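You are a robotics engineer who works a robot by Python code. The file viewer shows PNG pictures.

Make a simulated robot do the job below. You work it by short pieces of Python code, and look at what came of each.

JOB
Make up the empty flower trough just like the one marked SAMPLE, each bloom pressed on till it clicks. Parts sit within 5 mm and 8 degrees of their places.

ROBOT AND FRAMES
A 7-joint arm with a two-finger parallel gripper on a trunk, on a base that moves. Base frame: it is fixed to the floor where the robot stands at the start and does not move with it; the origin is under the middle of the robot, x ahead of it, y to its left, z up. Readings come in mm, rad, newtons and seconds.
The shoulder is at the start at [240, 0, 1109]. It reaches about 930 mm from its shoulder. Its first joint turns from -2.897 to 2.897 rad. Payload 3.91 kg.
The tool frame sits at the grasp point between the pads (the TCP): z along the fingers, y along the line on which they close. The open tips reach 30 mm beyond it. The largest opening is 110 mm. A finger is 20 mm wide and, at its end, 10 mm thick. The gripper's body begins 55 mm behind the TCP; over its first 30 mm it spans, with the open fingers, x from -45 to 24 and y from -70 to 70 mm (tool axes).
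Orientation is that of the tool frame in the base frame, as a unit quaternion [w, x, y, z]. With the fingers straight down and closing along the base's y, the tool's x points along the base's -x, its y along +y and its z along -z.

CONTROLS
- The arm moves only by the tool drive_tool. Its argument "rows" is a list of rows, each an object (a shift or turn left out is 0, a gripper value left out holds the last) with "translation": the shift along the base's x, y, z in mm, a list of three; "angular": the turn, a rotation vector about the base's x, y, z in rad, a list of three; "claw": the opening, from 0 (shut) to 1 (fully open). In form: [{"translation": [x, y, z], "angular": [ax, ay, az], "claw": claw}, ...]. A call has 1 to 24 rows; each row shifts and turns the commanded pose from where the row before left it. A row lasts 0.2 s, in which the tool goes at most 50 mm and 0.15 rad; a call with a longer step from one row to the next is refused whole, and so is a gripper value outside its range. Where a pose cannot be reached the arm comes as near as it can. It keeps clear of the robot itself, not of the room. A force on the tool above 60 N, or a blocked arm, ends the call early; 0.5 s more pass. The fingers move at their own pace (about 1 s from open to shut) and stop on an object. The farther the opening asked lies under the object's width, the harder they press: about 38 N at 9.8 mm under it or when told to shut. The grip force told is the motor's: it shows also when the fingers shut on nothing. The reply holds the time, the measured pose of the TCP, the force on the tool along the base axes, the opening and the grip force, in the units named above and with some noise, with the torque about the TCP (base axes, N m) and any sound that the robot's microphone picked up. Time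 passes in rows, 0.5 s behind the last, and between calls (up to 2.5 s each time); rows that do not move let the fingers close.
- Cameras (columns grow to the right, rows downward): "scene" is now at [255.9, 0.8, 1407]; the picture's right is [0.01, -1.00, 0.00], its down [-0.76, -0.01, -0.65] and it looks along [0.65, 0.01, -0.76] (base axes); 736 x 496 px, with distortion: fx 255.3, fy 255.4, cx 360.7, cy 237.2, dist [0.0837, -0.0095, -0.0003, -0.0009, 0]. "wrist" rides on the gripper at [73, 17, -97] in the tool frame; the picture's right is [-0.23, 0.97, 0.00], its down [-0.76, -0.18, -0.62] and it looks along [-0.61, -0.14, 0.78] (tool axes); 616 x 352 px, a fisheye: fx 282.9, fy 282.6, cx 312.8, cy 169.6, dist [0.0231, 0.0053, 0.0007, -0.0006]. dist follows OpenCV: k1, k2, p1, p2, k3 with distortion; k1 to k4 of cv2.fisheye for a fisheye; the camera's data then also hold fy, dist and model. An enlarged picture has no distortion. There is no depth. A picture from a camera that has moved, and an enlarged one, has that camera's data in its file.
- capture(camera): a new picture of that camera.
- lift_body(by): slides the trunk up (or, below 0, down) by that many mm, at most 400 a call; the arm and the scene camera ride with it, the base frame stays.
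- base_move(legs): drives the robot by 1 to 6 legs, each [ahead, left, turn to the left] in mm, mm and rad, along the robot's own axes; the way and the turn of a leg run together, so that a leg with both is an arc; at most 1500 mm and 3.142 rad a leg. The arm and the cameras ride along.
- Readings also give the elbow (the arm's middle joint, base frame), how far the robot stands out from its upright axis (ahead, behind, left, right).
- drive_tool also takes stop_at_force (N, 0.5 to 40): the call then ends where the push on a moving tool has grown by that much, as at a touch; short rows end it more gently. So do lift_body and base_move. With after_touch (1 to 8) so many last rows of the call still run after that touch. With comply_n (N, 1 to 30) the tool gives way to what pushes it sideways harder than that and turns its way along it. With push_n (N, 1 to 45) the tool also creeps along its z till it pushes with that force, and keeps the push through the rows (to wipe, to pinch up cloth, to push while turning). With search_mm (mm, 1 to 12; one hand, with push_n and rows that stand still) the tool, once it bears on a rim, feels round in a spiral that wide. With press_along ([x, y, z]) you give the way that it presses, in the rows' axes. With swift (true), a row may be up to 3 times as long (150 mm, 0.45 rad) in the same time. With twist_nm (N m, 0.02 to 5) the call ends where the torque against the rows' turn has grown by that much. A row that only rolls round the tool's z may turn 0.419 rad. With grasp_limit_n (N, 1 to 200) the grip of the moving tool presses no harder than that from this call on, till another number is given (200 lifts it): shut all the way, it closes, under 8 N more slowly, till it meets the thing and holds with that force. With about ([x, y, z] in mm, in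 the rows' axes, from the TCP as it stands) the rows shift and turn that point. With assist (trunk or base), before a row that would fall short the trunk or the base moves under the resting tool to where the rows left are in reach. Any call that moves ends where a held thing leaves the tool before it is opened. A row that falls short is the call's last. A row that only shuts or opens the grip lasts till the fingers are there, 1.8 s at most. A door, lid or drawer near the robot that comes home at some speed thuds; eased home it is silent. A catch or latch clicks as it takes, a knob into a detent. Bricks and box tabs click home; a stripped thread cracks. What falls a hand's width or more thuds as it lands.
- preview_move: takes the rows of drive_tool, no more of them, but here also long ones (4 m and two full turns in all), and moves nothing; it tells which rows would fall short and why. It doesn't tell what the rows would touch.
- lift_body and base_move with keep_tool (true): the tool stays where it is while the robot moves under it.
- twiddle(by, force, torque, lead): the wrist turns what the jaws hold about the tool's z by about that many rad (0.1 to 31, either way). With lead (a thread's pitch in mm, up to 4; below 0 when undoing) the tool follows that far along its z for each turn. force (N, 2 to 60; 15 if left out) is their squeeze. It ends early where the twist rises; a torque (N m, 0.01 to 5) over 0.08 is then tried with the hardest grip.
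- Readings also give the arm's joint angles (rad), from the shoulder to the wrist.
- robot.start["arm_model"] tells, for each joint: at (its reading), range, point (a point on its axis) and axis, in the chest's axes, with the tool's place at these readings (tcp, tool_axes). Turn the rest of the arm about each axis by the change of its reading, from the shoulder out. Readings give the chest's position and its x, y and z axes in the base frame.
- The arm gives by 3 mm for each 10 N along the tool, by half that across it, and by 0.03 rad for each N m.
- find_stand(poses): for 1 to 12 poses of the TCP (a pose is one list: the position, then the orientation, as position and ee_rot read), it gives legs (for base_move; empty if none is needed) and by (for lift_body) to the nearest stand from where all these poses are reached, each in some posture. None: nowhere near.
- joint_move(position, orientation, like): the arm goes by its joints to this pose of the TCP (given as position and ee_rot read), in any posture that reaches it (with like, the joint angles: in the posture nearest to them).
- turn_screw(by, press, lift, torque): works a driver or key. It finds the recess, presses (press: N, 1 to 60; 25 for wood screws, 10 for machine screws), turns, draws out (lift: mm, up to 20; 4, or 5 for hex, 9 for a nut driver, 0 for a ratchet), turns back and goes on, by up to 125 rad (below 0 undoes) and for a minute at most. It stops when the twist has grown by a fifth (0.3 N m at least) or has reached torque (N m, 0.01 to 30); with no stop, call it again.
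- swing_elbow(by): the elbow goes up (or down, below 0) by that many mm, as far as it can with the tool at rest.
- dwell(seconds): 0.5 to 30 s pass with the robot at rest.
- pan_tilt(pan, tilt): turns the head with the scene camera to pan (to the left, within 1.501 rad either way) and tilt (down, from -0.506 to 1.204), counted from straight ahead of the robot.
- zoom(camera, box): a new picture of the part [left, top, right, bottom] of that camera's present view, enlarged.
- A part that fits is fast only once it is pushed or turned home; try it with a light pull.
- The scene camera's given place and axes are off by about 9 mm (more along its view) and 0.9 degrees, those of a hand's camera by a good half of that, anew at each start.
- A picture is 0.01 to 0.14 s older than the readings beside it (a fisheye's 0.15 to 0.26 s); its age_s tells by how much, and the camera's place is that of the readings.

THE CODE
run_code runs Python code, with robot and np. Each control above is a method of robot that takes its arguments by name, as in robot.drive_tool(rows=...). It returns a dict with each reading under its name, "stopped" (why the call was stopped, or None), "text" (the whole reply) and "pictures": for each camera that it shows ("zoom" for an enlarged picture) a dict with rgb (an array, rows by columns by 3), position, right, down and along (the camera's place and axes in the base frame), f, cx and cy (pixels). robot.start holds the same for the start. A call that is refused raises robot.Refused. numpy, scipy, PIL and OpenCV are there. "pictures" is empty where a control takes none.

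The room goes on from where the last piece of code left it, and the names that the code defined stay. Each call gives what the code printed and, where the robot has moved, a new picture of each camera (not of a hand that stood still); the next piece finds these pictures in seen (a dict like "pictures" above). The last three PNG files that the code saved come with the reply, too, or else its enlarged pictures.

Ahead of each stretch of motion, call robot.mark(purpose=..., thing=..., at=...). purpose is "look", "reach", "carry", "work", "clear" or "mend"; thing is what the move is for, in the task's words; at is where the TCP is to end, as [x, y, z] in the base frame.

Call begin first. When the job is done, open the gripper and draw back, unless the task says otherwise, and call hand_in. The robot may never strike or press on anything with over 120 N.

Request:
begin()

```text
The code runs in /workdir/runs/start0.
clock: 0.0
position: [297.7, 413.8, 1137.1]
ee_rot: [0.0, 0.0, 1.0, 0.0]
wrist_force: [-0.5, 0.1, 0.5]
ft_torque: [0.04, 0.03, 0.01]
opening: 110.3
gripper_force: 0.1
joint angles: [-0.419, 1.857, -1.143, 1.895, -1.147, 1.862, -0.702]
elbow: [538.3, 169.4, 1223.5]
trunk travel left (down, up): [-624.0, 59.0]
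robot x, y, heading: [0.7, -2.2, 0.0]
stands out: [608.0, 340.0, 482.0, 340.0]
chest position: [138.7, 0.5, 1110.0]
chest axes: [[1.0, 0.0, 0.0], [0.0, 1.0, 0.0], [0.0, 0.0, 1.0]]
head pan, tilt: [0.009, 0.862]
at 0 s; pictures: scene, wrist
```

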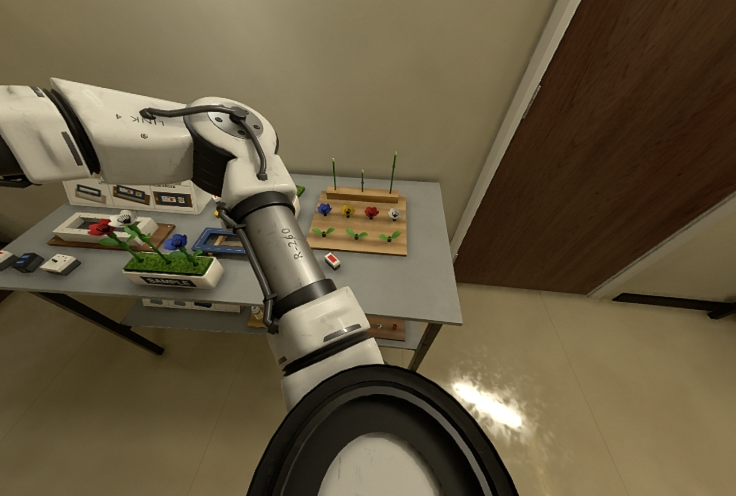

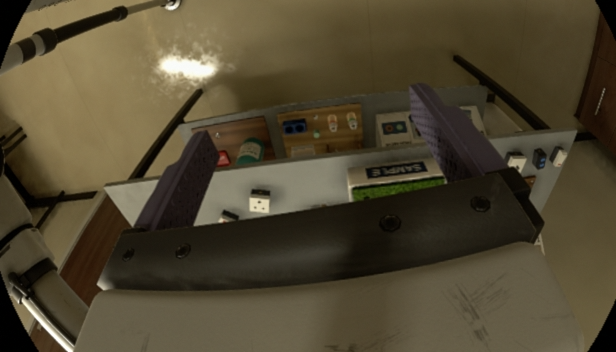

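```python
from PIL import Image
import cv2, json
print({k:v for k,v in robot.start.items() if k not in('pictures',)})
def save(p,name):
    Image.fromarray(np.asarray(p['rgb']).astype(np.uint8)).save(name)
def info(p): return {k:v for k,v in p.items() if k!='rgb'}
for k,p in robot.start['pictures'].items(): print(k,info(p))
z1=robot.zoom(camera='scene',box=[70,190,240,305])['pictures']['zoom']; print(info(z1), z1['rgb'].shape)
z2=robot.zoom(camera='scene',box=[280,140,450,280])['pictures']['zoom']; print(info(z2))
z3=robot.zoom(camera='scene',box=[0,150,300,350])['pictures']['zoom']
```

```text
{'stopped': None, 'text': 'clock: 0.0\nposition: [297.7, 413.8, 1137.1]\nee_rot: [0.0, 0.0, 1.0, 0.0]\nwrist_force: [-0.5, 0.1, 0.5]\nft_torque: [0.04, 0.03, 0.01]\nopening: 110.3\ngripper_force: 0.1\njoint angles: [-0.419, 1.857, -1.143, 1.895, -1.147, 1.862, -0.702]\nelbow: [538.3, 169.4, 1223.5]\ntrunk travel left (down, up): [-624.0, 59.0]\nrobot x, y, heading: [0.7, -2.2, 0.0]\nstands out: [608.0, 340.0, 482.0, 340.0]\nchest position: [138.7, 0.5, 1110.0]\nchest axes: [[1.0, 0.0, 0.0], [0.0, 1.0, 0.0], [0.0, 0.0, 1.0]]\nhead pan, tilt: [0.009, 0.862]', 'clock': 0.0, 'position': [297.7, 413.8, 1137.1], 'ee_rot': [0.0, 0.0, 1.0, 0.0], 'wrist_force': [-0.5, 0.1, 0.5], 'ft_torque': [0.04, 0.03, 0.01], 'opening': 110.3, 'gripper_force': 0.1, 'joint angles': [-0.419, 1.857, -1.143, 1.895, -1.147, 1.862, -0.702], 'elbow': [538.3, 169.4, 1223.5], 'trunk travel left (down, up)': [-624.0, 59.0], 'robot x, y, heading': [0.7, -2.2, 0.0], 'stands out': [608.0, 340.0, 482.0, 340.0], 'chest position': [138.7, 0.5, 1110.0], 'chest axes': [[1.0, 0.0, 0.0], [0.0, 1.0, 0.0], [0.0, 0.0, 1.0]], 'head pan, tilt': [0.009, 0.862], 'arm_model': {'at': [-0.41853, 1.85668, -1.14267, 1.8956, -1.14668,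 1.86262, -0.7018], 'range': [[-2.86234, 2.86234], [-1.15192, 2.16421], [-2.56563, 2.56563], [0.03491, 2.56563], [-2.86234, 2.86234], [-2.00713, 2.00713], [-3.00197, 3.00197]], 'point': [[100.0, 0.0, 100.0], [100.0, 0.0, 0.0], [194.7, 42.1, 30.5], [398.8, 168.0, 115.6], [338.4, 261.1, 162.6], [159.4, 412.4, 233.0], [159.4, 412.4, 163.0]], 'axis': [[0.0, 0.0, -1.0], [0.4064, -0.9137, 0.0], [0.8766, 0.3899, 0.282], [-0.0657, -0.4836, 0.8728], [-0.7315, 0.6183, 0.2875], [-0.6456, -0.7637, -0.0002], [0.0002, 0.0001, -1.0]], 'slides': [False, False, False, False, False, False, False], 'tcp': [159.4, 412.5, 28.0], 'tool_axes': [[-1.0, -0.0001, -0.0002], [-0.0001, 1.0, 0.0001], [0.0002, 0.0001, -1.0]]}}
scene {'position': array([2.559e+02, 8.000e-01, 1.407e+03]), 'right': array([ 0.0093, -1.    ,  0.    ]), 'down': array([-0.7589, -0.0071, -0.6511]), 'along': array([ 0.6511,  0.0061, -0.759 ]), 'f': 255.3, 'cx': 360.7, 'cy': 237.2, 'fy': 255.4, 'dist': array([ 0.0837, -0.0095, -0.0003, -0.0009,  0.    ]), 'model': 'radial', 'age_s': 0.039}
wrist {'position': array([ 225.9,  429.4, 1233.4]), 'right': array([0.2276, 0.9738, 0.0035]), 'down': array([ 0.7611, -0.1802,  0.6232]), 'along': array([ 0.6074, -0.1392, -0.7821]), 'f': 282.9, 'cx': 312.8, 'cy': 169.6, 'fy': 282.6, 'dist': array([ 0.0231,  0.0053,  0.0007, -0.0006]), 'model': 'fisheye', 'age_s': 0.241}
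{'position': array([2.559e+02, 8.000e-01, 1.407e+03]), 'right': array([ 0.0093, -1.    ,  0.    ]), 'down': array([-0.7589, -0.0071, -0.6511]), 'along': array([ 0.6511,  0.0061, -0.759 ]), 'f': 1133.4, 'cx': 1224.9, 'cy': 204.9, 'age_s': 0.039} (499, 736, 3)
{'position': array([2.559e+02, 8.000e-01, 1.407e+03]), 'right': array([ 0.0093, -1.    ,  0.    ]), 'down': array([-0.7589, -0.0071, -0.6511]), 'along': array([ 0.6511,  0.0061, -0.759 ]), 'f': 918.5, 'cx': 352.6, 'cy': 345.4, 'age_s': 0.039}
at 0 s; pictures: 002_zoom.png, 003_zoom.png, 004_zoom.png
```

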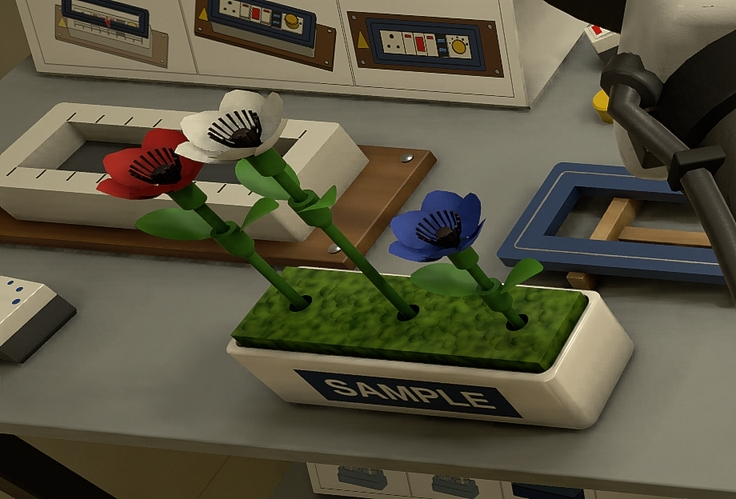

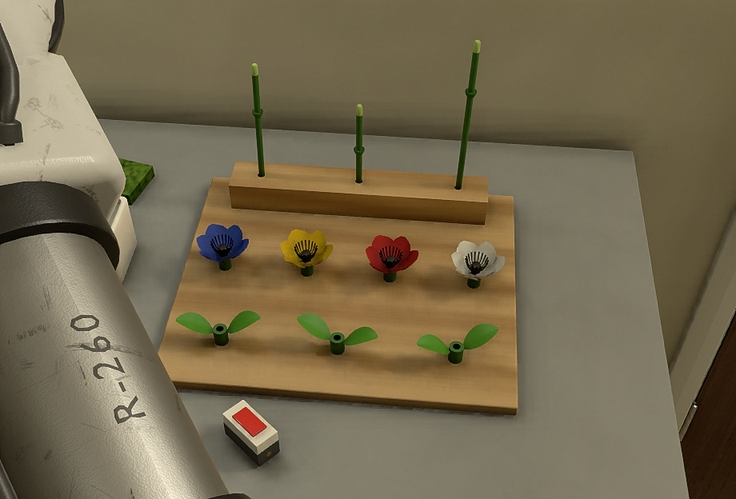

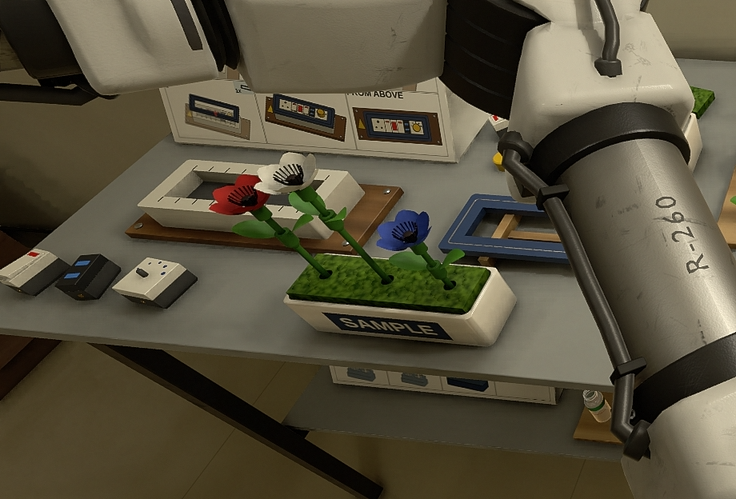

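```python
Z={}
def zoom(box,name=None,cam='scene'):
    p=robot.zoom(camera=cam,box=[int(b) for b in box])['pictures']['zoom']
    if name: Z[name]=p
    return p
p=zoom([80,200,170,270],'s0a'); print(info(p),p['rgb'].shape)
p=zoom([135,225,225,295],'s0b'); print(info(p),p['rgb'].shape)
p=zoom([330,140,470,220],'w0',cam='wrist'); print(info(p),p['rgb'].shape)
```

```text
{'position': array([2.559e+02, 8.000e-01, 1.407e+03]), 'right': array([ 0.0093, -1.    ,  0.    ]), 'down': array([-0.7589, -0.0071, -0.6511]), 'along': array([ 0.6511,  0.0061, -0.759 ]), 'f': 1900.4, 'cx': 2015.7, 'cy': 264.7, 'age_s': 0.039} (499, 736, 3)
{'position': array([2.559e+02, 8.000e-01, 1.407e+03]), 'right': array([ 0.0093, -1.    ,  0.    ]), 'down': array([-0.7589, -0.0071, -0.6511]), 'along': array([ 0.6511,  0.0061, -0.759 ]), 'f': 1867.6, 'cx': 1632.9, 'cy': 87.2, 'age_s': 0.039} (499, 736, 3)
{'position': array([ 225.9,  429.4, 1233.4]), 'right': array([0.2276, 0.9738, 0.0035]), 'down': array([ 0.7611, -0.1802,  0.6232]), 'along': array([ 0.6074, -0.1392, -0.7821]), 'f': 1097.8, 'cx': -66.8, 'cy': 262.2, 'age_s': 0.241} (616, 616, 3)
at 0 s; pictures: 005_zoom.png, 006_zoom.png, 007_zoom.png
```

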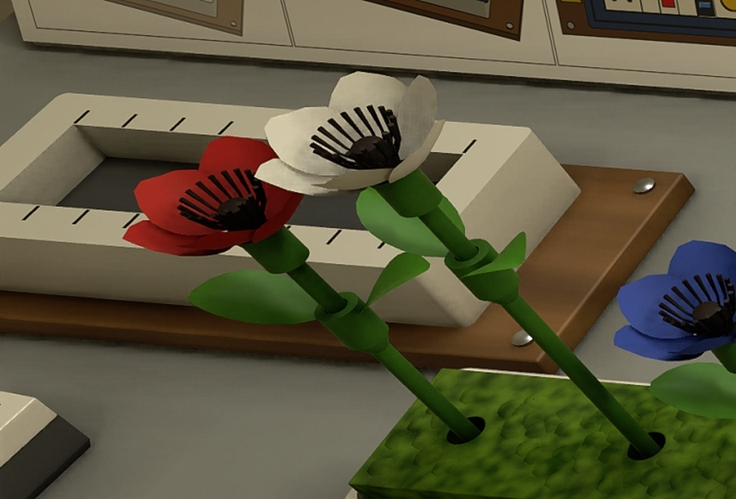

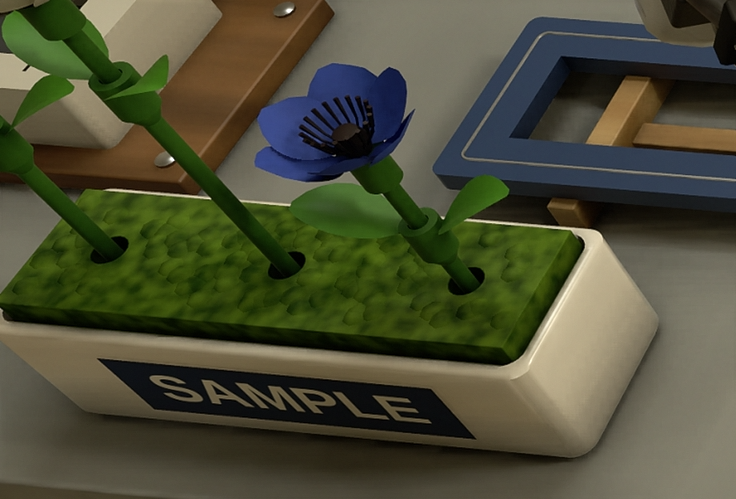

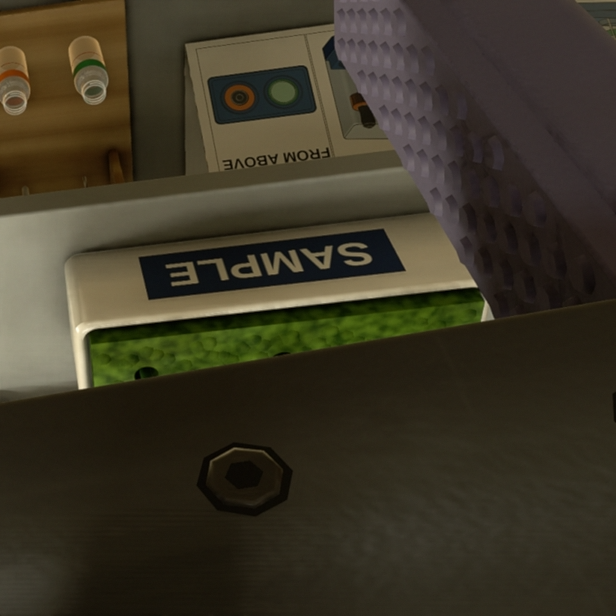

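```python
p=zoom([320,145,410,205],'b0a'); print(info(p),p['rgb'].shape)
p=zoom([305,195,365,245],'b0b'); print(info(p),p['rgb'].shape)
p=zoom([350,200,410,250],'b0c'); print(info(p),p['rgb'].shape)
```

```text
{'position': array([2.559e+02, 8.000e-01, 1.407e+03]), 'right': array([ 0.0093, -1.    ,  0.    ]), 'down': array([-0.7589, -0.0071, -0.6511]), 'along': array([ 0.6511,  0.0061, -0.759 ]), 'f': 2097.1, 'cx': 332.8, 'cy': 755.6, 'age_s': 0.039} (499, 736, 3)
{'position': array([2.559e+02, 8.000e-01, 1.407e+03]), 'right': array([ 0.0093, -1.    ,  0.    ]), 'down': array([-0.7589, -0.0071, -0.6511]), 'along': array([ 0.6511,  0.0061, -0.759 ]), 'f': 2555.8, 'cx': 623.8, 'cy': 421.3, 'age_s': 0.039} (499, 736, 3)
{'position': array([2.559e+02, 8.000e-01, 1.407e+03]), 'right': array([ 0.0093, -1.    ,  0.    ]), 'down': array([-0.7589, -0.0071, -0.6511]), 'along': array([ 0.6511,  0.0061, -0.759 ]), 'f': 2551.8, 'cx': 175.6, 'cy': 371.2, 'age_s': 0.039} (499, 736, 3)
at 0 s; pictures: 008_zoom.png, 009_zoom.png, 010_zoom.png
```

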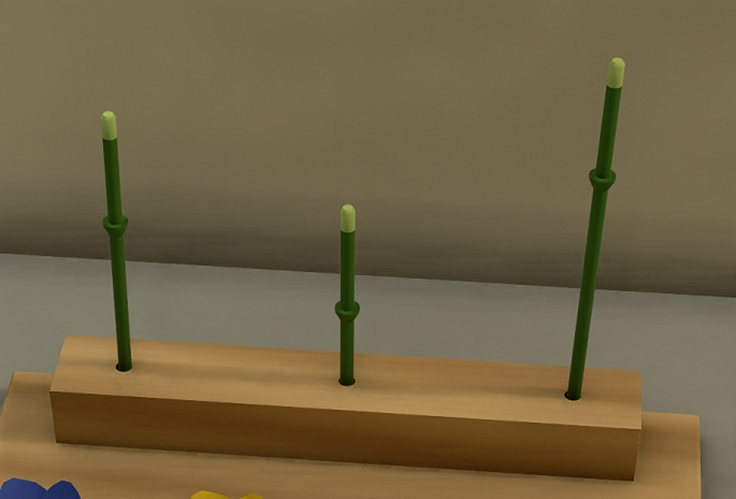

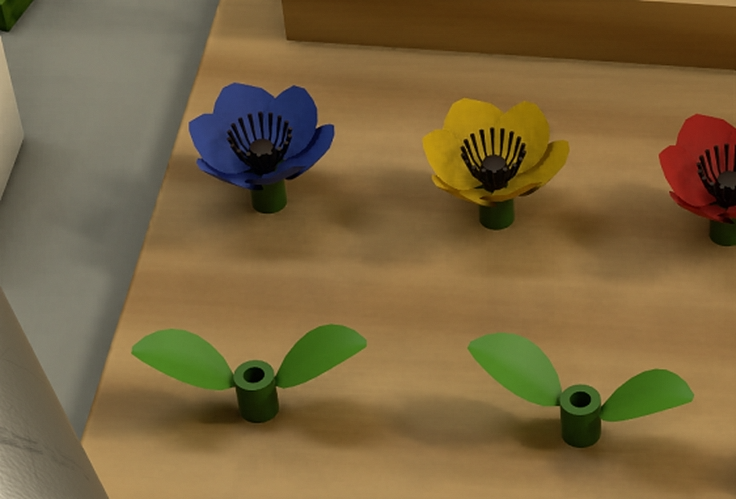

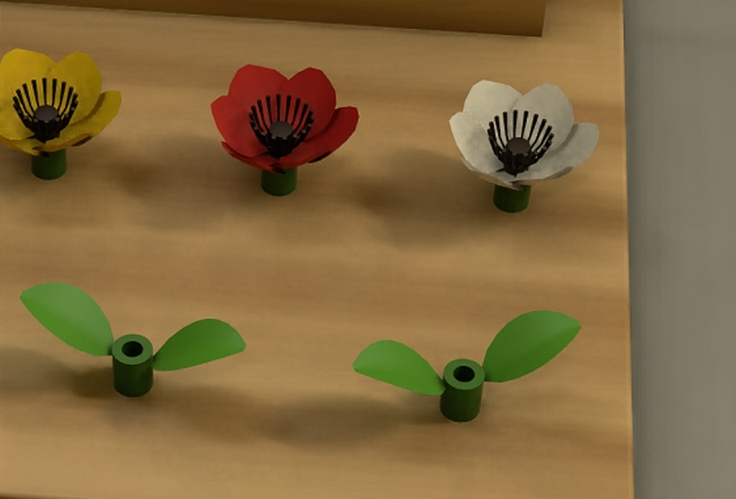

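```python
from scipy.spatial.transform import Rotation as Rot
from scipy.optimize import least_squares
np.set_printoptions(precision=3,suppress=True,linewidth=150)
def camR(p):
    R=np.array([p['right'],p['down'],p['along']],float).T
    U,_,Vt=np.linalg.svd(R); return U@Vt
def Kmat(p): return np.array([[p['f'],0,p['cx']],[0,p.get('fy',p['f']),p['cy']],[0,0,1.]])
def undist(p,uv):
    uv=np.array(uv,float).reshape(-1,1,2)
    m=p.get('model')
    if m=='fisheye': n=cv2.fisheye.undistortPoints(uv,Kmat(p),np.array(p['dist'],float))
    elif m=='radial': n=cv2.undistortPointsIter(uv,Kmat(p),np.array(p['dist'],float),None,None,(3,100,1e-9))
    else: n=(uv-[p['cx'],p['cy']])/p['f']
    return n.reshape(-1,2)
def ray(p,uv):
    n=undist(p,uv)[0]; d=camR(p)@np.array([n[0],n[1],1.]); return np.array(p['position'],float),d/np.linalg.norm(d)
def proj(p,X):
    X=np.array(X,float).reshape(-1,3); c=(X-np.array(p['position']))@camR(p)
    m=p.get('model')
    if m=='fisheye': uv,_=cv2.fisheye.projectPoints(c.reshape(-1,1,3),np.zeros(3),np.zeros(3),Kmat(p),np.array(p['dist'],float))
    elif m=='radial': uv,_=cv2.projectPoints(c.reshape(-1,1,3),np.zeros(3),np.zeros(3),Kmat(p),np.array(p['dist'],float))
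    else: uv=c[:,:2]/c[:,2:]*p['f']+[p['cx'],p['cy']]
    return uv.reshape(-1,2)
def onz(p,uv,z):
    o,d=ray(p,uv); return o+d*(z-o[2])/d[2]
def tri(obs):
    A=np.zeros((3,3));b=np.zeros(3);rs=[]
    for p,uv in obs:
        o,d=ray(p,uv);M=np.eye(3)-np.outer(d,d);A+=M;b+=M@o;rs.append((o,M))
    X=np.linalg.solve(A,b); return X,[round(float(np.linalg.norm(M@(X-o))),2) for o,M in rs]
# label corners
for a,b in [((97,358),(386,229)),((432,389),(139,256)),((476,439),(148,299)),((141,406),(405,271))]:
    print(tri([(Z['s0b'],a),(Z['w0'],b)]))
for a,b in [((97,358),(405,271)),((432,389),(148,299)),((476,439),(139,256)),((141,406),(386,229)),((467,281),(146,374))]:
    print('b',tri([(Z['s0b'],a),(Z['w0'],b)]))
```

```text
(array([624.578, 586.374, 787.905]), [16.33, 16.33])
(array([616.944, 459.068, 781.449]), [15.27, 15.27])
(array([623.631, 453.705, 775.966]), [7.75, 7.75])
(array([634.305, 588.126, 778.612]), [6.91, 6.91])
b (array([632.784, 588.588, 796.137]), [4.54, 4.54])
b (array([621.777, 456.841, 794.657]), [3.94, 3.94])
b (array([621.548, 457.467, 758.15 ]), [3.75, 3.75])
b (array([629.669, 589.021, 765.036]), [5.13, 5.13])
b (array([657.602, 449.057, 813.93 ]), [4.23, 4.23])
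at 0 s; pictures: none, as the robot has not moved
```

```python
for n,p,uv,z in [('leaf1',Z['b0b'],(258,412),760),('leaf2',Z['b0b'],(581,437),760),('leaf3',Z['b0c'],(460,409),760),
 ('blue',Z['b0b'],(269,203),760),('yel',Z['b0b'],(497,219),760),('red',Z['b0c'],(278,186),760),('white',Z['b0c'],(510,201),760),
 ('stemM',Z['b0a'],(124,367),785),('stemS',Z['b0a'],(346,381),785),('stemL',Z['b0a'],(573,396),785),
 ('troughcorner',z2,(154,165),805),('tableFR',robot.start['pictures']['scene'],(462,323),748),('tableBR',robot.start['pictures']['scene'],(440,182),748),('tableF',robot.start['pictures']['scene'],(100,294),748),
 ('sR',Z['s0b'],(110,250),808),('sW',Z['s0b'],(287,265),808),('sB',Z['s0b'],(467,281),808)]:
    print(n,onz(p,uv,z))
p=zoom([270,165,330,225],'t0')
p=zoom([50,160,250,230])
```

```text
leaf1 [813.892 128.406 760.   ]
leaf2 [803.939  20.117 760.   ]
leaf3 [795.381 -87.984 760.   ]
blue [913.259 134.639 760.   ]
yel [905.887  52.243 760.   ]
red [898.2   -29.686 760.   ]
white [ 891.497 -111.764  760.   ]
stemM [1026.481  105.017  785.   ]
stemS [1017.321    1.814  785.   ]
stemL [1007.596 -102.247  785.   ]
troughcorner [1017.248  214.171  805.   ]
tableFR [ 529.915 -260.106  748.   ]
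tableBR [1123.644 -317.866  748.   ]
tableF [613.067 705.343 748.   ]
sR [679.838 603.564 808.   ]
sW [673.335 530.536 808.   ]
sB [666.457 457.072 808.   ]
at 0 s; pictures: 011_zoom.png, 012_zoom.png
```

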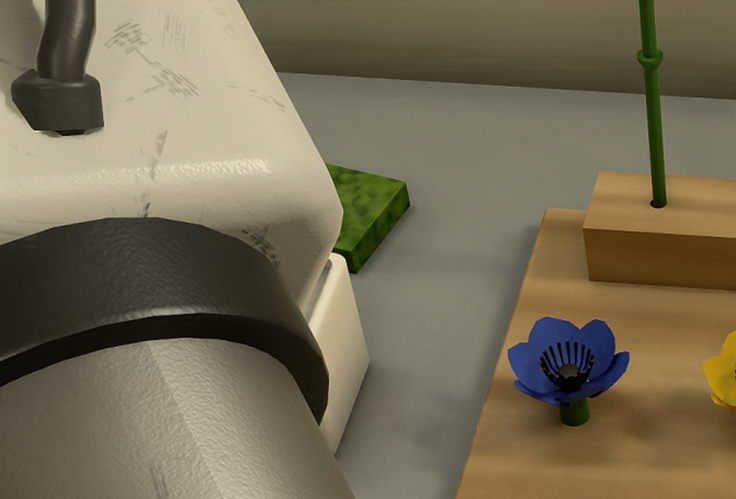

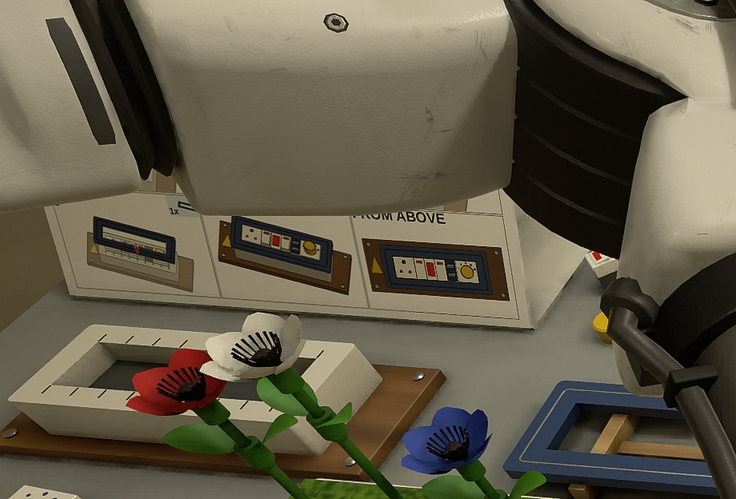

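```python
for n,uv,z in [('mossBR',(406,180),760),('mossBRb',(410,205),748),('mossFRb',(356,273),748),('trBR',(345,255),800),('trBRb',(369,358),748)]:
    print(n,onz(Z['t0'],uv,z))
for n,uv,z in [('smBR',(574,230),810),('smFR',(505,350),810),('smBL',(88,189),810),('smFL',(-3,303),810)]:
    print(n,onz(Z['s0b'],uv,z))
R0=np.diag([-1.,1,-1])
def Rdown(yaw,pitch=0): return Rot.from_euler('z',yaw).as_matrix()@Rot.from_euler('y',-pitch).as_matrix()@R0
def quat(R):
    q=Rot.from_matrix(R).as_quat(); return [float(q[3]),float(q[0]),float(q[1]),float(q[2])]
def Rq(q): return Rot.from_quat([q[1],q[2],q[3],q[0]]).as_matrix()
for yaw in (np.pi/2-0.086,-np.pi/2-0.086):
    poses=[list(map(float,p))+quat(Rdown(yaw)) for p in [(1050,335,785),(940,320,835),(1008,-102,940),(1008,-102,1010),(795,-88,795),(814,128,795),(940,400,1010),(891,-112,810)]]
    print(robot.find_stand(poses=poses))
p=zoom([100,280,480,400])
p=zoom([100,70,540,290],cam='wrist')
```

```text
mossBR [1073.952  231.373  760.   ]
mossBRb [1070.058  230.835  748.   ]
mossFRb [1020.14   248.622  748.   ]
trBR [971.621 235.81  800.   ]
trBRb [962.323 233.147 748.   ]
smBR [689.775 423.399 810.   ]
smFR [633.967 428.223 810.   ]
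smBL [708.278 626.659 810.   ]
smFL [653.246 631.4   810.   ]
{'stopped': None, 'text': 'legs: [[225.0, 75.0, 0.0]]\nby: 0.0', 'legs': [[225.0, 75.0, 0.0]], 'by': 0.0, 'pictures': {}}
{'stopped': None, 'text': 'legs: [[225.0, 75.0, 0.0]]\nby: 0.0', 'legs': [[225.0, 75.0, 0.0]], 'by': 0.0, 'pictures': {}}
at 0 s; pictures: scene, wrist, 015_zoom.png, 016_zoom.png
```

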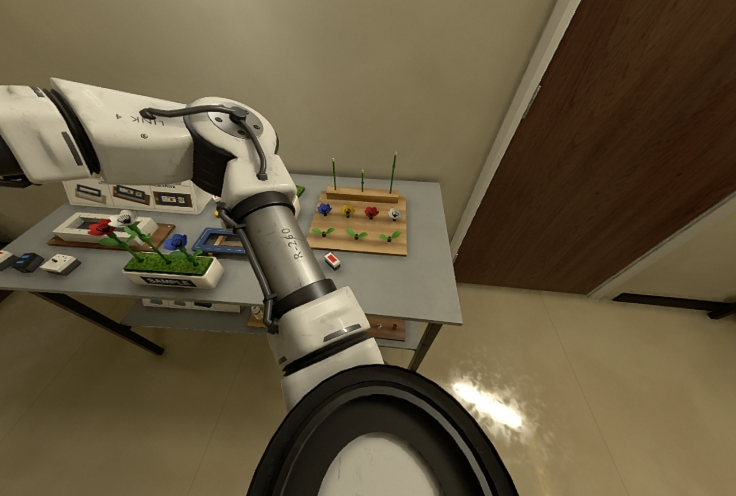

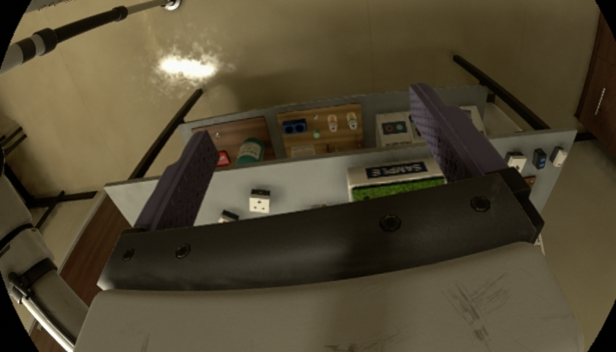

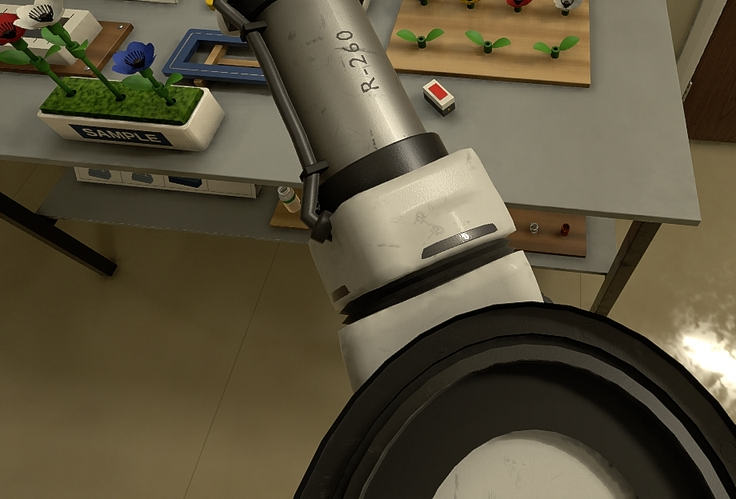

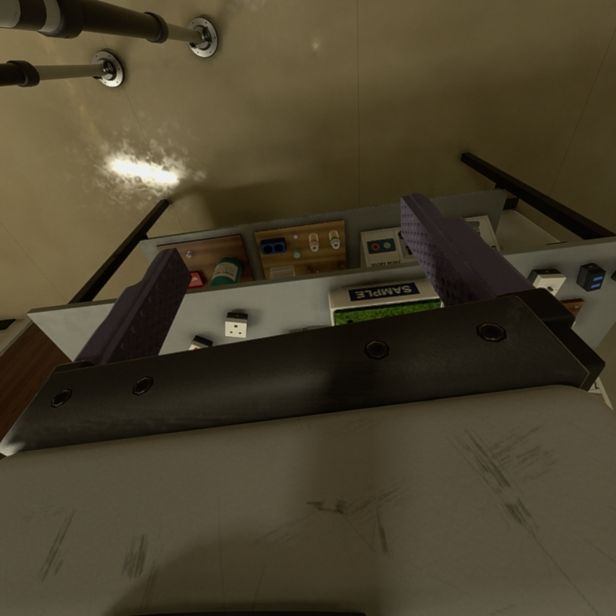

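```python
S0=robot.start['pictures']['scene']; W0=robot.start['pictures']['wrist']
LOG=[]
def show(r):
    global last
    last=r; LOG.append({k:v for k,v in r.items() if k!='pictures'}); print(r['text']); return r
robot.mark(purpose='reach',thing='moss slab for the empty flower trough',at=[498,634,1137])
r=show(robot.base_move(legs=[[200,220,0]]))
```

```text
clock: 2.2
position: [504.8, 637.8, 1135.2]
ee_rot: [-0.001, 0.0, 1.0, -0.001]
wrist_force: [0.0, 0.0, -0.5]
ft_torque: [-0.01, 0.04, 0.0]
opening: 110.3
gripper_force: 0.0
joint angles: [-0.419, 1.857, -1.143, 1.895, -1.147, 1.862, -0.702]
elbow: [744.0, 393.1, 1226.0]
trunk travel left (down, up): [-624.0, 59.0]
robot x, y, heading: [205.0, 225.2, 0.002]
stands out: [609.0, 340.0, 483.0, 340.0]
chest position: [345.9, 224.5, 1108.5]
chest axes: [[1.0, 0.0001, -0.0009], [-0.0001, 1.0, -0.0009], [0.0009, 0.0009, 1.0]]
head pan, tilt: [0.009, 0.862]
at 2 s; pictures: scene, wrist
```

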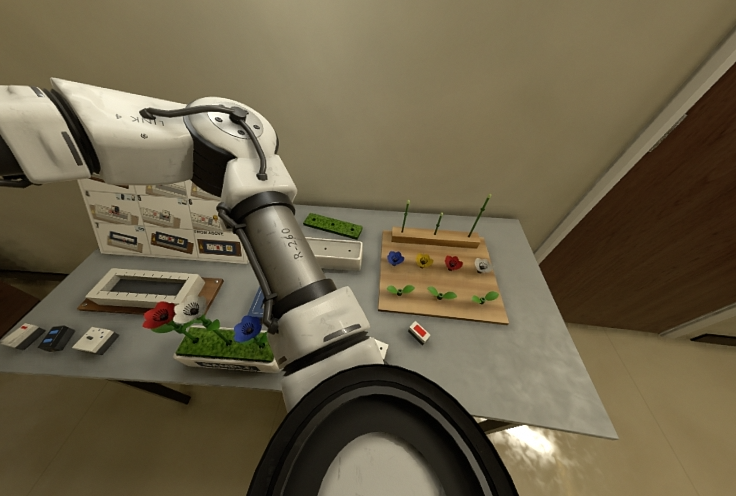

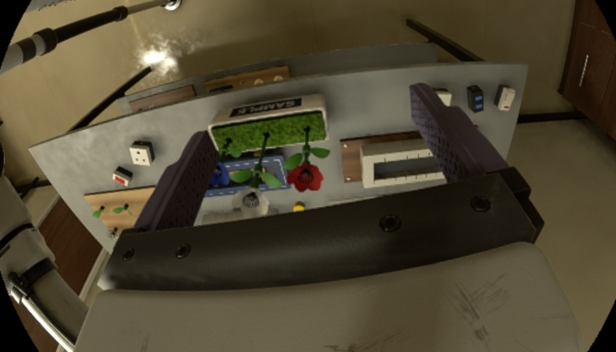

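```python
S1=seen['scene'];W1=seen['wrist'];print(info(S1),info(W1))
p=zoom([290,205,380,280],'t1')
p=zoom([135,290,285,380],'s1')
p=zoom([205,90,340,225],'w1',cam='wrist')
```

```text
{'position': array([ 461.9,  226.1, 1406.7]), 'right': array([ 0.009, -1.   ,  0.001]), 'down': array([-0.76 , -0.008, -0.65 ]), 'along': array([ 0.65 ,  0.005, -0.76 ]), 'f': 255.3, 'cx': 360.7, 'cy': 237.2, 'fy': 255.4, 'dist': array([ 0.084, -0.009, -0.   , -0.001,  0.   ]), 'model': 'radial', 'age_s': 0.034} {'position': array([ 431.4,  655.3, 1232.9]), 'right': array([ 0.227,  0.974, -0.001]), 'down': array([ 0.763, -0.177,  0.622]), 'along': array([ 0.606, -0.142, -0.783]), 'f': 282.9, 'cx': 312.8, 'cy': 169.6, 'fy': 282.6, 'dist': array([ 0.023,  0.005,  0.001, -0.001]), 'model': 'fisheye', 'age_s': 0.236}
at 2 s; pictures: 020_zoom.png, 021_zoom.png, 022_zoom.png
```

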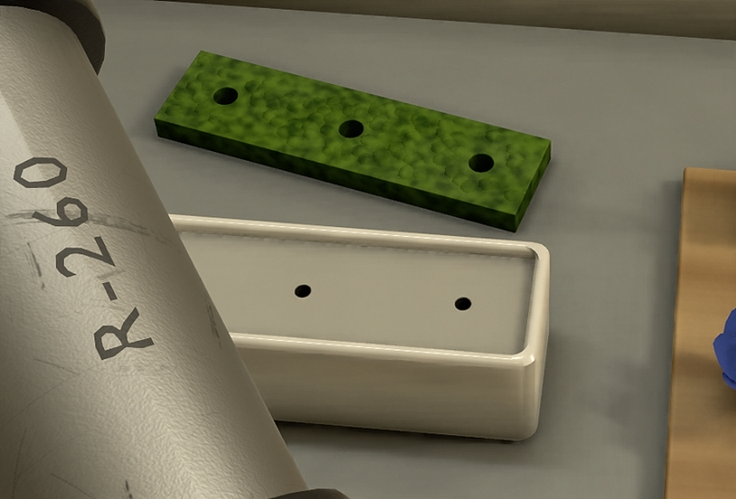

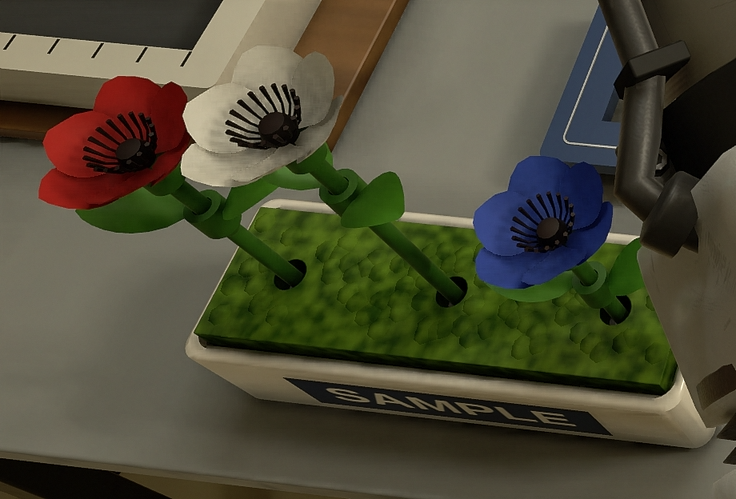

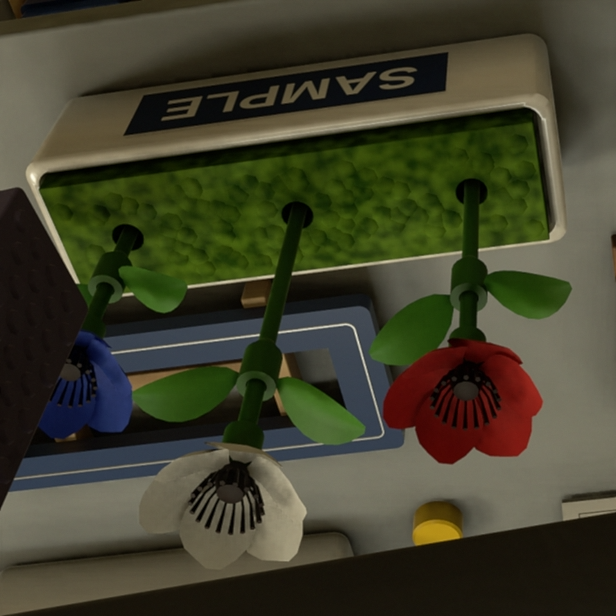

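```python
p=zoom([385,188,500,255],'b1a')
p=zoom([378,245,458,308],'b1b')
p=zoom([425,250,510,312],'b1c')
```

```text
at 2 s; pictures: 023_zoom.png, 024_zoom.png, 025_zoom.png
```

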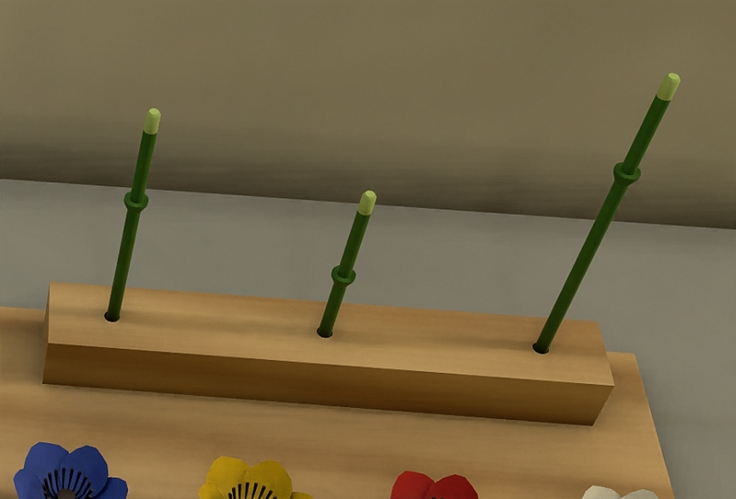

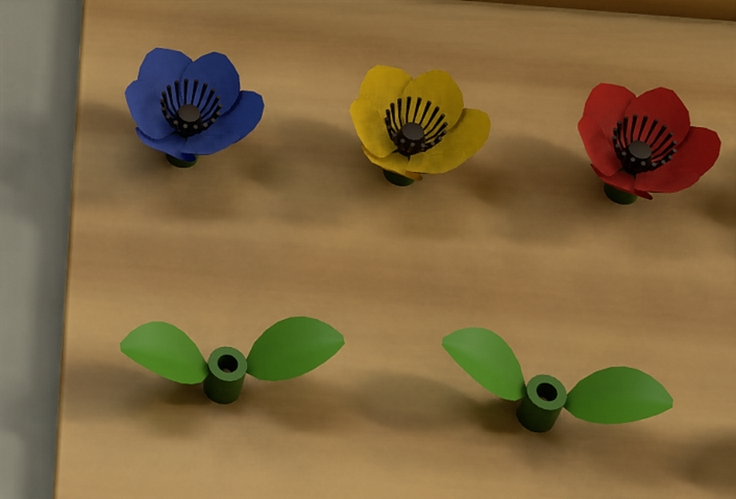

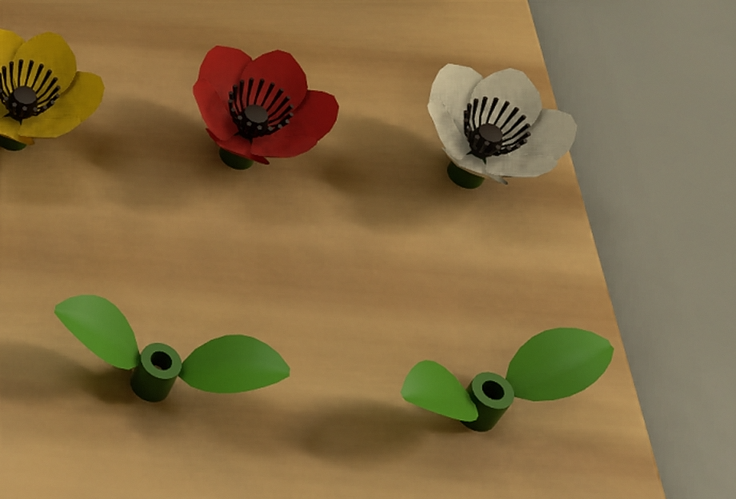

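```python
for i in range(3):
    r=robot.capture(camera='wrist'); print(r.get('position'),r.get('ee_rot'),r.get('chest position'),r['pictures']['wrist']['position'],r['pictures']['wrist']['along'].tolist(), r['text'][:60])
OBS={}
def ob(name,*a):
    for i in range(0,len(a),2): OBS.setdefault(name,{})[a[i]]=a[i+1]
ob('stM_tip','b0a',(108,115),'b1a',(153,112))
ob('stS_tip','b0a',(348,208),'b1a',(370,194))
ob('stL_tip','b0a',(618,61),'b1a',(674,77))
ob('stM_col','b0a',(115,222),'b1a',(136,199))
ob('stS_col','b0a',(347,307),'b1a',(344,273))
ob('stL_col','b0a',(602,176),'b1a',(627,171))
ob('stM_h','b0a',(124,367),'b1a',(112,317))
ob('stS_h','b0a',(346,381),'b1a',(324,333))
ob('stL_h','b0a',(573,396),'b1a',(540,348))
ob('rackBL','b0a',(65,336),'b1a',(51,283))
ob('rackFL','b0a',(50,390),'b1a',(47,343))
ob('rackFR','b0a',(641,429),'b1a',(613,386))
ob('rackBR','b0a',(641,371),'b1a',(598,322))
ob('rackFLb','b0a',(57,442),'b1a',(43,383))
ob('rackFRb','b0a',(634,480),'b1a',(593,425))
ob('l1','b0b',(254,374),'b1b',(227,363))
ob('l2','b0b',(580,399),'b1b',(547,391))
ob('l3','b0c',(464,373),'b1c',(493,389))
ob('l1L','b0b',(132,351),'b1b',(120,346))
ob('l1R','b0b',(367,343),'b1b',(345,342))
ob('l2L','b0b',(468,346),'b1b',(443,342))
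ob('l2R','b0b',(694,397),'b1b',(673,404))
ob('l3L','b0c',(353,367),'b1c',(402,394))
ob('l3R','b0c',(581,326),'b1c',(613,348))
ob('bB','b0b',(261,148),'b1b',(189,113))
ob('bY','b0b',(494,164),'b1b',(412,132))
ob('bR','b0c',(281,130),'b1c',(256,114))
ob('bW','b0c',(518,146),'b1c',(490,133))
ob('mossBR','t0',(406,180),'t1',(551,141))
ob('mossFRb','t0',(356,273),'t1',(515,233))
ob('s_hR','s0b',(110,250),'s1',(291,274),'w1',(471,191))
ob('s_hW','s0b',(287,265),'s1',(451,291),'w1',(297,214))
ob('s_hB','s0b',(467,281),'s1',(615,310),'w1',(127,237),'w0',(146,374))
ob('s_bR','s0a',(232,209),'s1',(129,151),'w1',(467,390))
ob('s_bW','s0a',(368,148),'s1',(272,125),'w1',(230,492))
ob('s_bB','s0b',(346,135),'s1',(549,229),'w1',(72,371))
ob('s_lR_L','s0a',(189,297),'s1',(75,213),'w1',(572,286))
ob('s_lR_R','s0a',(430,263),'w1',(372,356))
ob('s_lW_L','s0a',(361,193),'w1',(365,430))
ob('s_lW_R','s0a',(524,234),'s1',(403,212),'w1',(133,397))
ob('s_lB_L','s0b',(290,209),'w1',(186,288))
ob('s_lB_R','s0b',(509,188))
ob('s_lR','s0a',(337,305),'s1',(203,203),'w1',(468,297))
ob('s_lW','s0a',(468,254),'s1',(339,185),'w1',(256,385))
ob('s_lB','s0b',(419,222),'s1',(588,277),'w1',(105,289))
ob('s_mFR','s0b',(505,350),'s1',(665,386),'w1',(39,188))
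ob('s_mFL','s1',(195,331),'w1',(535,121),'s0b',(-3,303))
ob('s_mBL','s0b',(88,189),'s1',(260,207),'w1',(549,240))
for n,o in OBS.items():
    if len(o)>1: print(n,*tri([(Z[k],uv) for k,uv in o.items()]), tri([(Z[k],uv) for k,uv in o.items() if k[0]!='w']) if sum(k[0]!='w' for k in o)>1 and any(k[0]=='w' for k in o) else '')
```

```text
None None None [ 431.4  655.3 1232.9] [0.6057, -0.1424, -0.7829] taken
None None None [ 431.4  655.3 1232.9] [0.6057, -0.1424, -0.7829] taken
None None None [ 431.4  655.3 1232.9] [0.6057, -0.1424, -0.7829] taken
stM_tip [1002.965   98.504  932.716] [0.14, 0.14] 
stS_tip [988.839   1.275 899.021] [0.24, 0.24] 
stL_tip [ 983.781 -102.028  969.677] [0.25, 0.25] 
stM_col [1001.007   99.347  883.087] [0.32, 0.32] 
stS_col [988.345   1.369 849.446] [0.35, 0.35] 
stL_col [ 982.55  -100.77   919.362] [0.4, 0.4] 
stM_h [997.266 101.049 808.612] [0.03, 0.03] 
stS_h [987.22    1.762 809.617] [0.03, 0.03] 
stL_h [979.433 -98.498 808.622] [0.28, 0.28] 
rackBL [1017.513  129.043  810.089] [0.28, 0.28] 
rackFL [981.705 132.937 807.669] [0.34, 0.34] 
rackFR [ 956.642 -126.267  808.997] [0.08, 0.08] 
rackBR [ 994.686 -129.53   810.356] [0.18, 0.18] 
rackFLb [980.561 132.43  778.912] [0.02, 0.02] 
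rackFRb [ 955.813 -126.38   780.561] [0.15, 0.15] 
l1 [798.39  124.286 796.299] [0.22, 0.22] 
l2 [788.172  19.575 797.37 ] [0.11, 0.11] 
l3 [778.584 -84.982 797.829] [0.0, 0.0] 
l1L [797.476 161.298 808.231] [0.08, 0.08] 
l1R [798.46   87.067 811.143] [0.36, 0.36] 
l2L [798.689  54.934 810.446] [0.17, 0.17] 
l2R [777.039 -15.909 810.926] [0.3, 0.3] 
l3L [769.762 -49.172 810.728] [0.12, 0.12] 
l3R [ 786.407 -120.731  811.422] [0.17, 0.17] 
bB [894.545 130.662 804.902] [0.19, 0.19] 
bY [887.207  50.807 804.845] [0.02, 0.02] 
bR [879.384 -29.022 805.82 ] [0.06, 0.06] 
bW [ 871.743 -108.358  806.476] [0.06, 0.06] 
mossBR [1046.762  224.12   780.915] [0.56, 0.56] 
mossFRb [997.675 241.574 767.053] [0.3, 0.3] 
s_hR [666.914 589.169 819.069] [4.21, 2.51, 2.65] (array([659.742, 575.856, 835.954]), [0.51, 0.51])
s_hW [661.28  518.421 818.087] [4.22, 3.11, 2.28] (array([653.566, 506.429, 835.778]), [0.61, 0.61])
s_hB [655.331 447.352 814.863] [5.62, 3.49, 0.63, 3.12] (array([646.427, 435.88 , 836.466]), [0.72, 0.72])
s_bR [667.65  590.245 942.022] [4.41, 1.98, 2.91] (array([659.906, 576.09 , 956.889]), [0.54, 0.54])
s_bW [662.466 519.242 976.489] [4.62, 2.14, 2.93] (array([654.464, 506.786, 990.998]), [0.71, 0.71])
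s_bB [656.695 447.904 903.284] [4.37, 4.01, 2.0] (array([647.236, 436.276, 921.218]), [0.35, 0.35])
s_lR_L [659.701 626.747 906.065] [4.29, 2.71, 2.08] (array([651.487, 610.72 , 922.214]), [1.08, 1.08])
s_lR_R [676.361 554.153 905.404] [4.18, 4.18] 
s_lW_L [677.383 554.437 941.478] [3.13, 3.13] 
s_lW_R [649.282 484.201 942.672] [10.24, 5.33, 5.94] (array([634.222, 461.413, 973.309]), [2.83, 2.83])
s_lB_L [653.39  486.449 869.277] [1.33, 1.33] 
s_lR [667.988 589.67  891.831] [4.49, 1.64, 3.56] (array([661.568, 577.096, 906.506]), [0.44, 0.44])
s_lW [662.41  519.009 926.103] [4.56, 2.38, 2.91] (array([654.714, 506.839, 941.564]), [0.55, 0.55])
s_lB [655.963 447.322 853.889] [4.2, 3.7, 1.99] (array([647.57 , 436.801, 871.509]), [0.68, 0.68])
s_mFR [626.391 420.679 814.738] [4.49, 5.55, 2.33] (array([616.547, 408.626, 837.434]), [0.06, 0.06])
s_mFL [643.14  620.049 818.174] [2.26, 2.43, 3.9] (array([637.223, 607.079, 833.547]), [0.62, 0.62])
s_mBL [696.458 614.709 818.74 ] [4.14, 2.08, 2.58] (array([689.032, 601.626, 834.635]), [0.95, 0.95])
at 2 s; pictures: none, as the robot has not moved
```

```python
p=zoom([125,120,245,240],'fL',cam='wrist')
p=zoom([395,72,515,192],'fR',cam='wrist')
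WT=dict(position=np.array([73,17,-97.]),right=R0.T@W0['right'],down=R0.T@W0['down'],along=R0.T@W0['along'])
print(WT, R0.T@W1['right'],R0.T@W1['down'],R0.T@W1['along'])
for n,s in (('fL',-1),('fR',1)):
    q=dict(Z[n]);q.update(WT)
    print(n,proj(q,[[10,s*55,30],[-10,s*55,30],[10,s*65,30],[10,s*55,0],[-10,s*55,0],[10,s*55,-30]]))
p=zoom([0,60,200,220])
```

```text
{'position': array([ 73.,  17., -97.]), 'right': array([-0.228,  0.974, -0.004]), 'down': array([-0.761, -0.18 , -0.623]), 'along': array([-0.607, -0.139,  0.782])} [-0.227  0.974  0.001] [-0.763 -0.177 -0.622] [-0.606 -0.142  0.783]
fL [[461.103 117.289]
 [526.037 235.577]
 [391.266 132.256]
 [380.721 261.106]
 [463.997 386.939]
 [262.878 471.95 ]]
fR [[ 88.79  184.239]
 [ 87.922 318.636]
 [170.196 166.792]
 [175.823 298.126]
 [166.048 447.151]
 [310.691 474.607]]
at 2 s; pictures: 029_zoom.png, 030_zoom.png, 031_zoom.png
```

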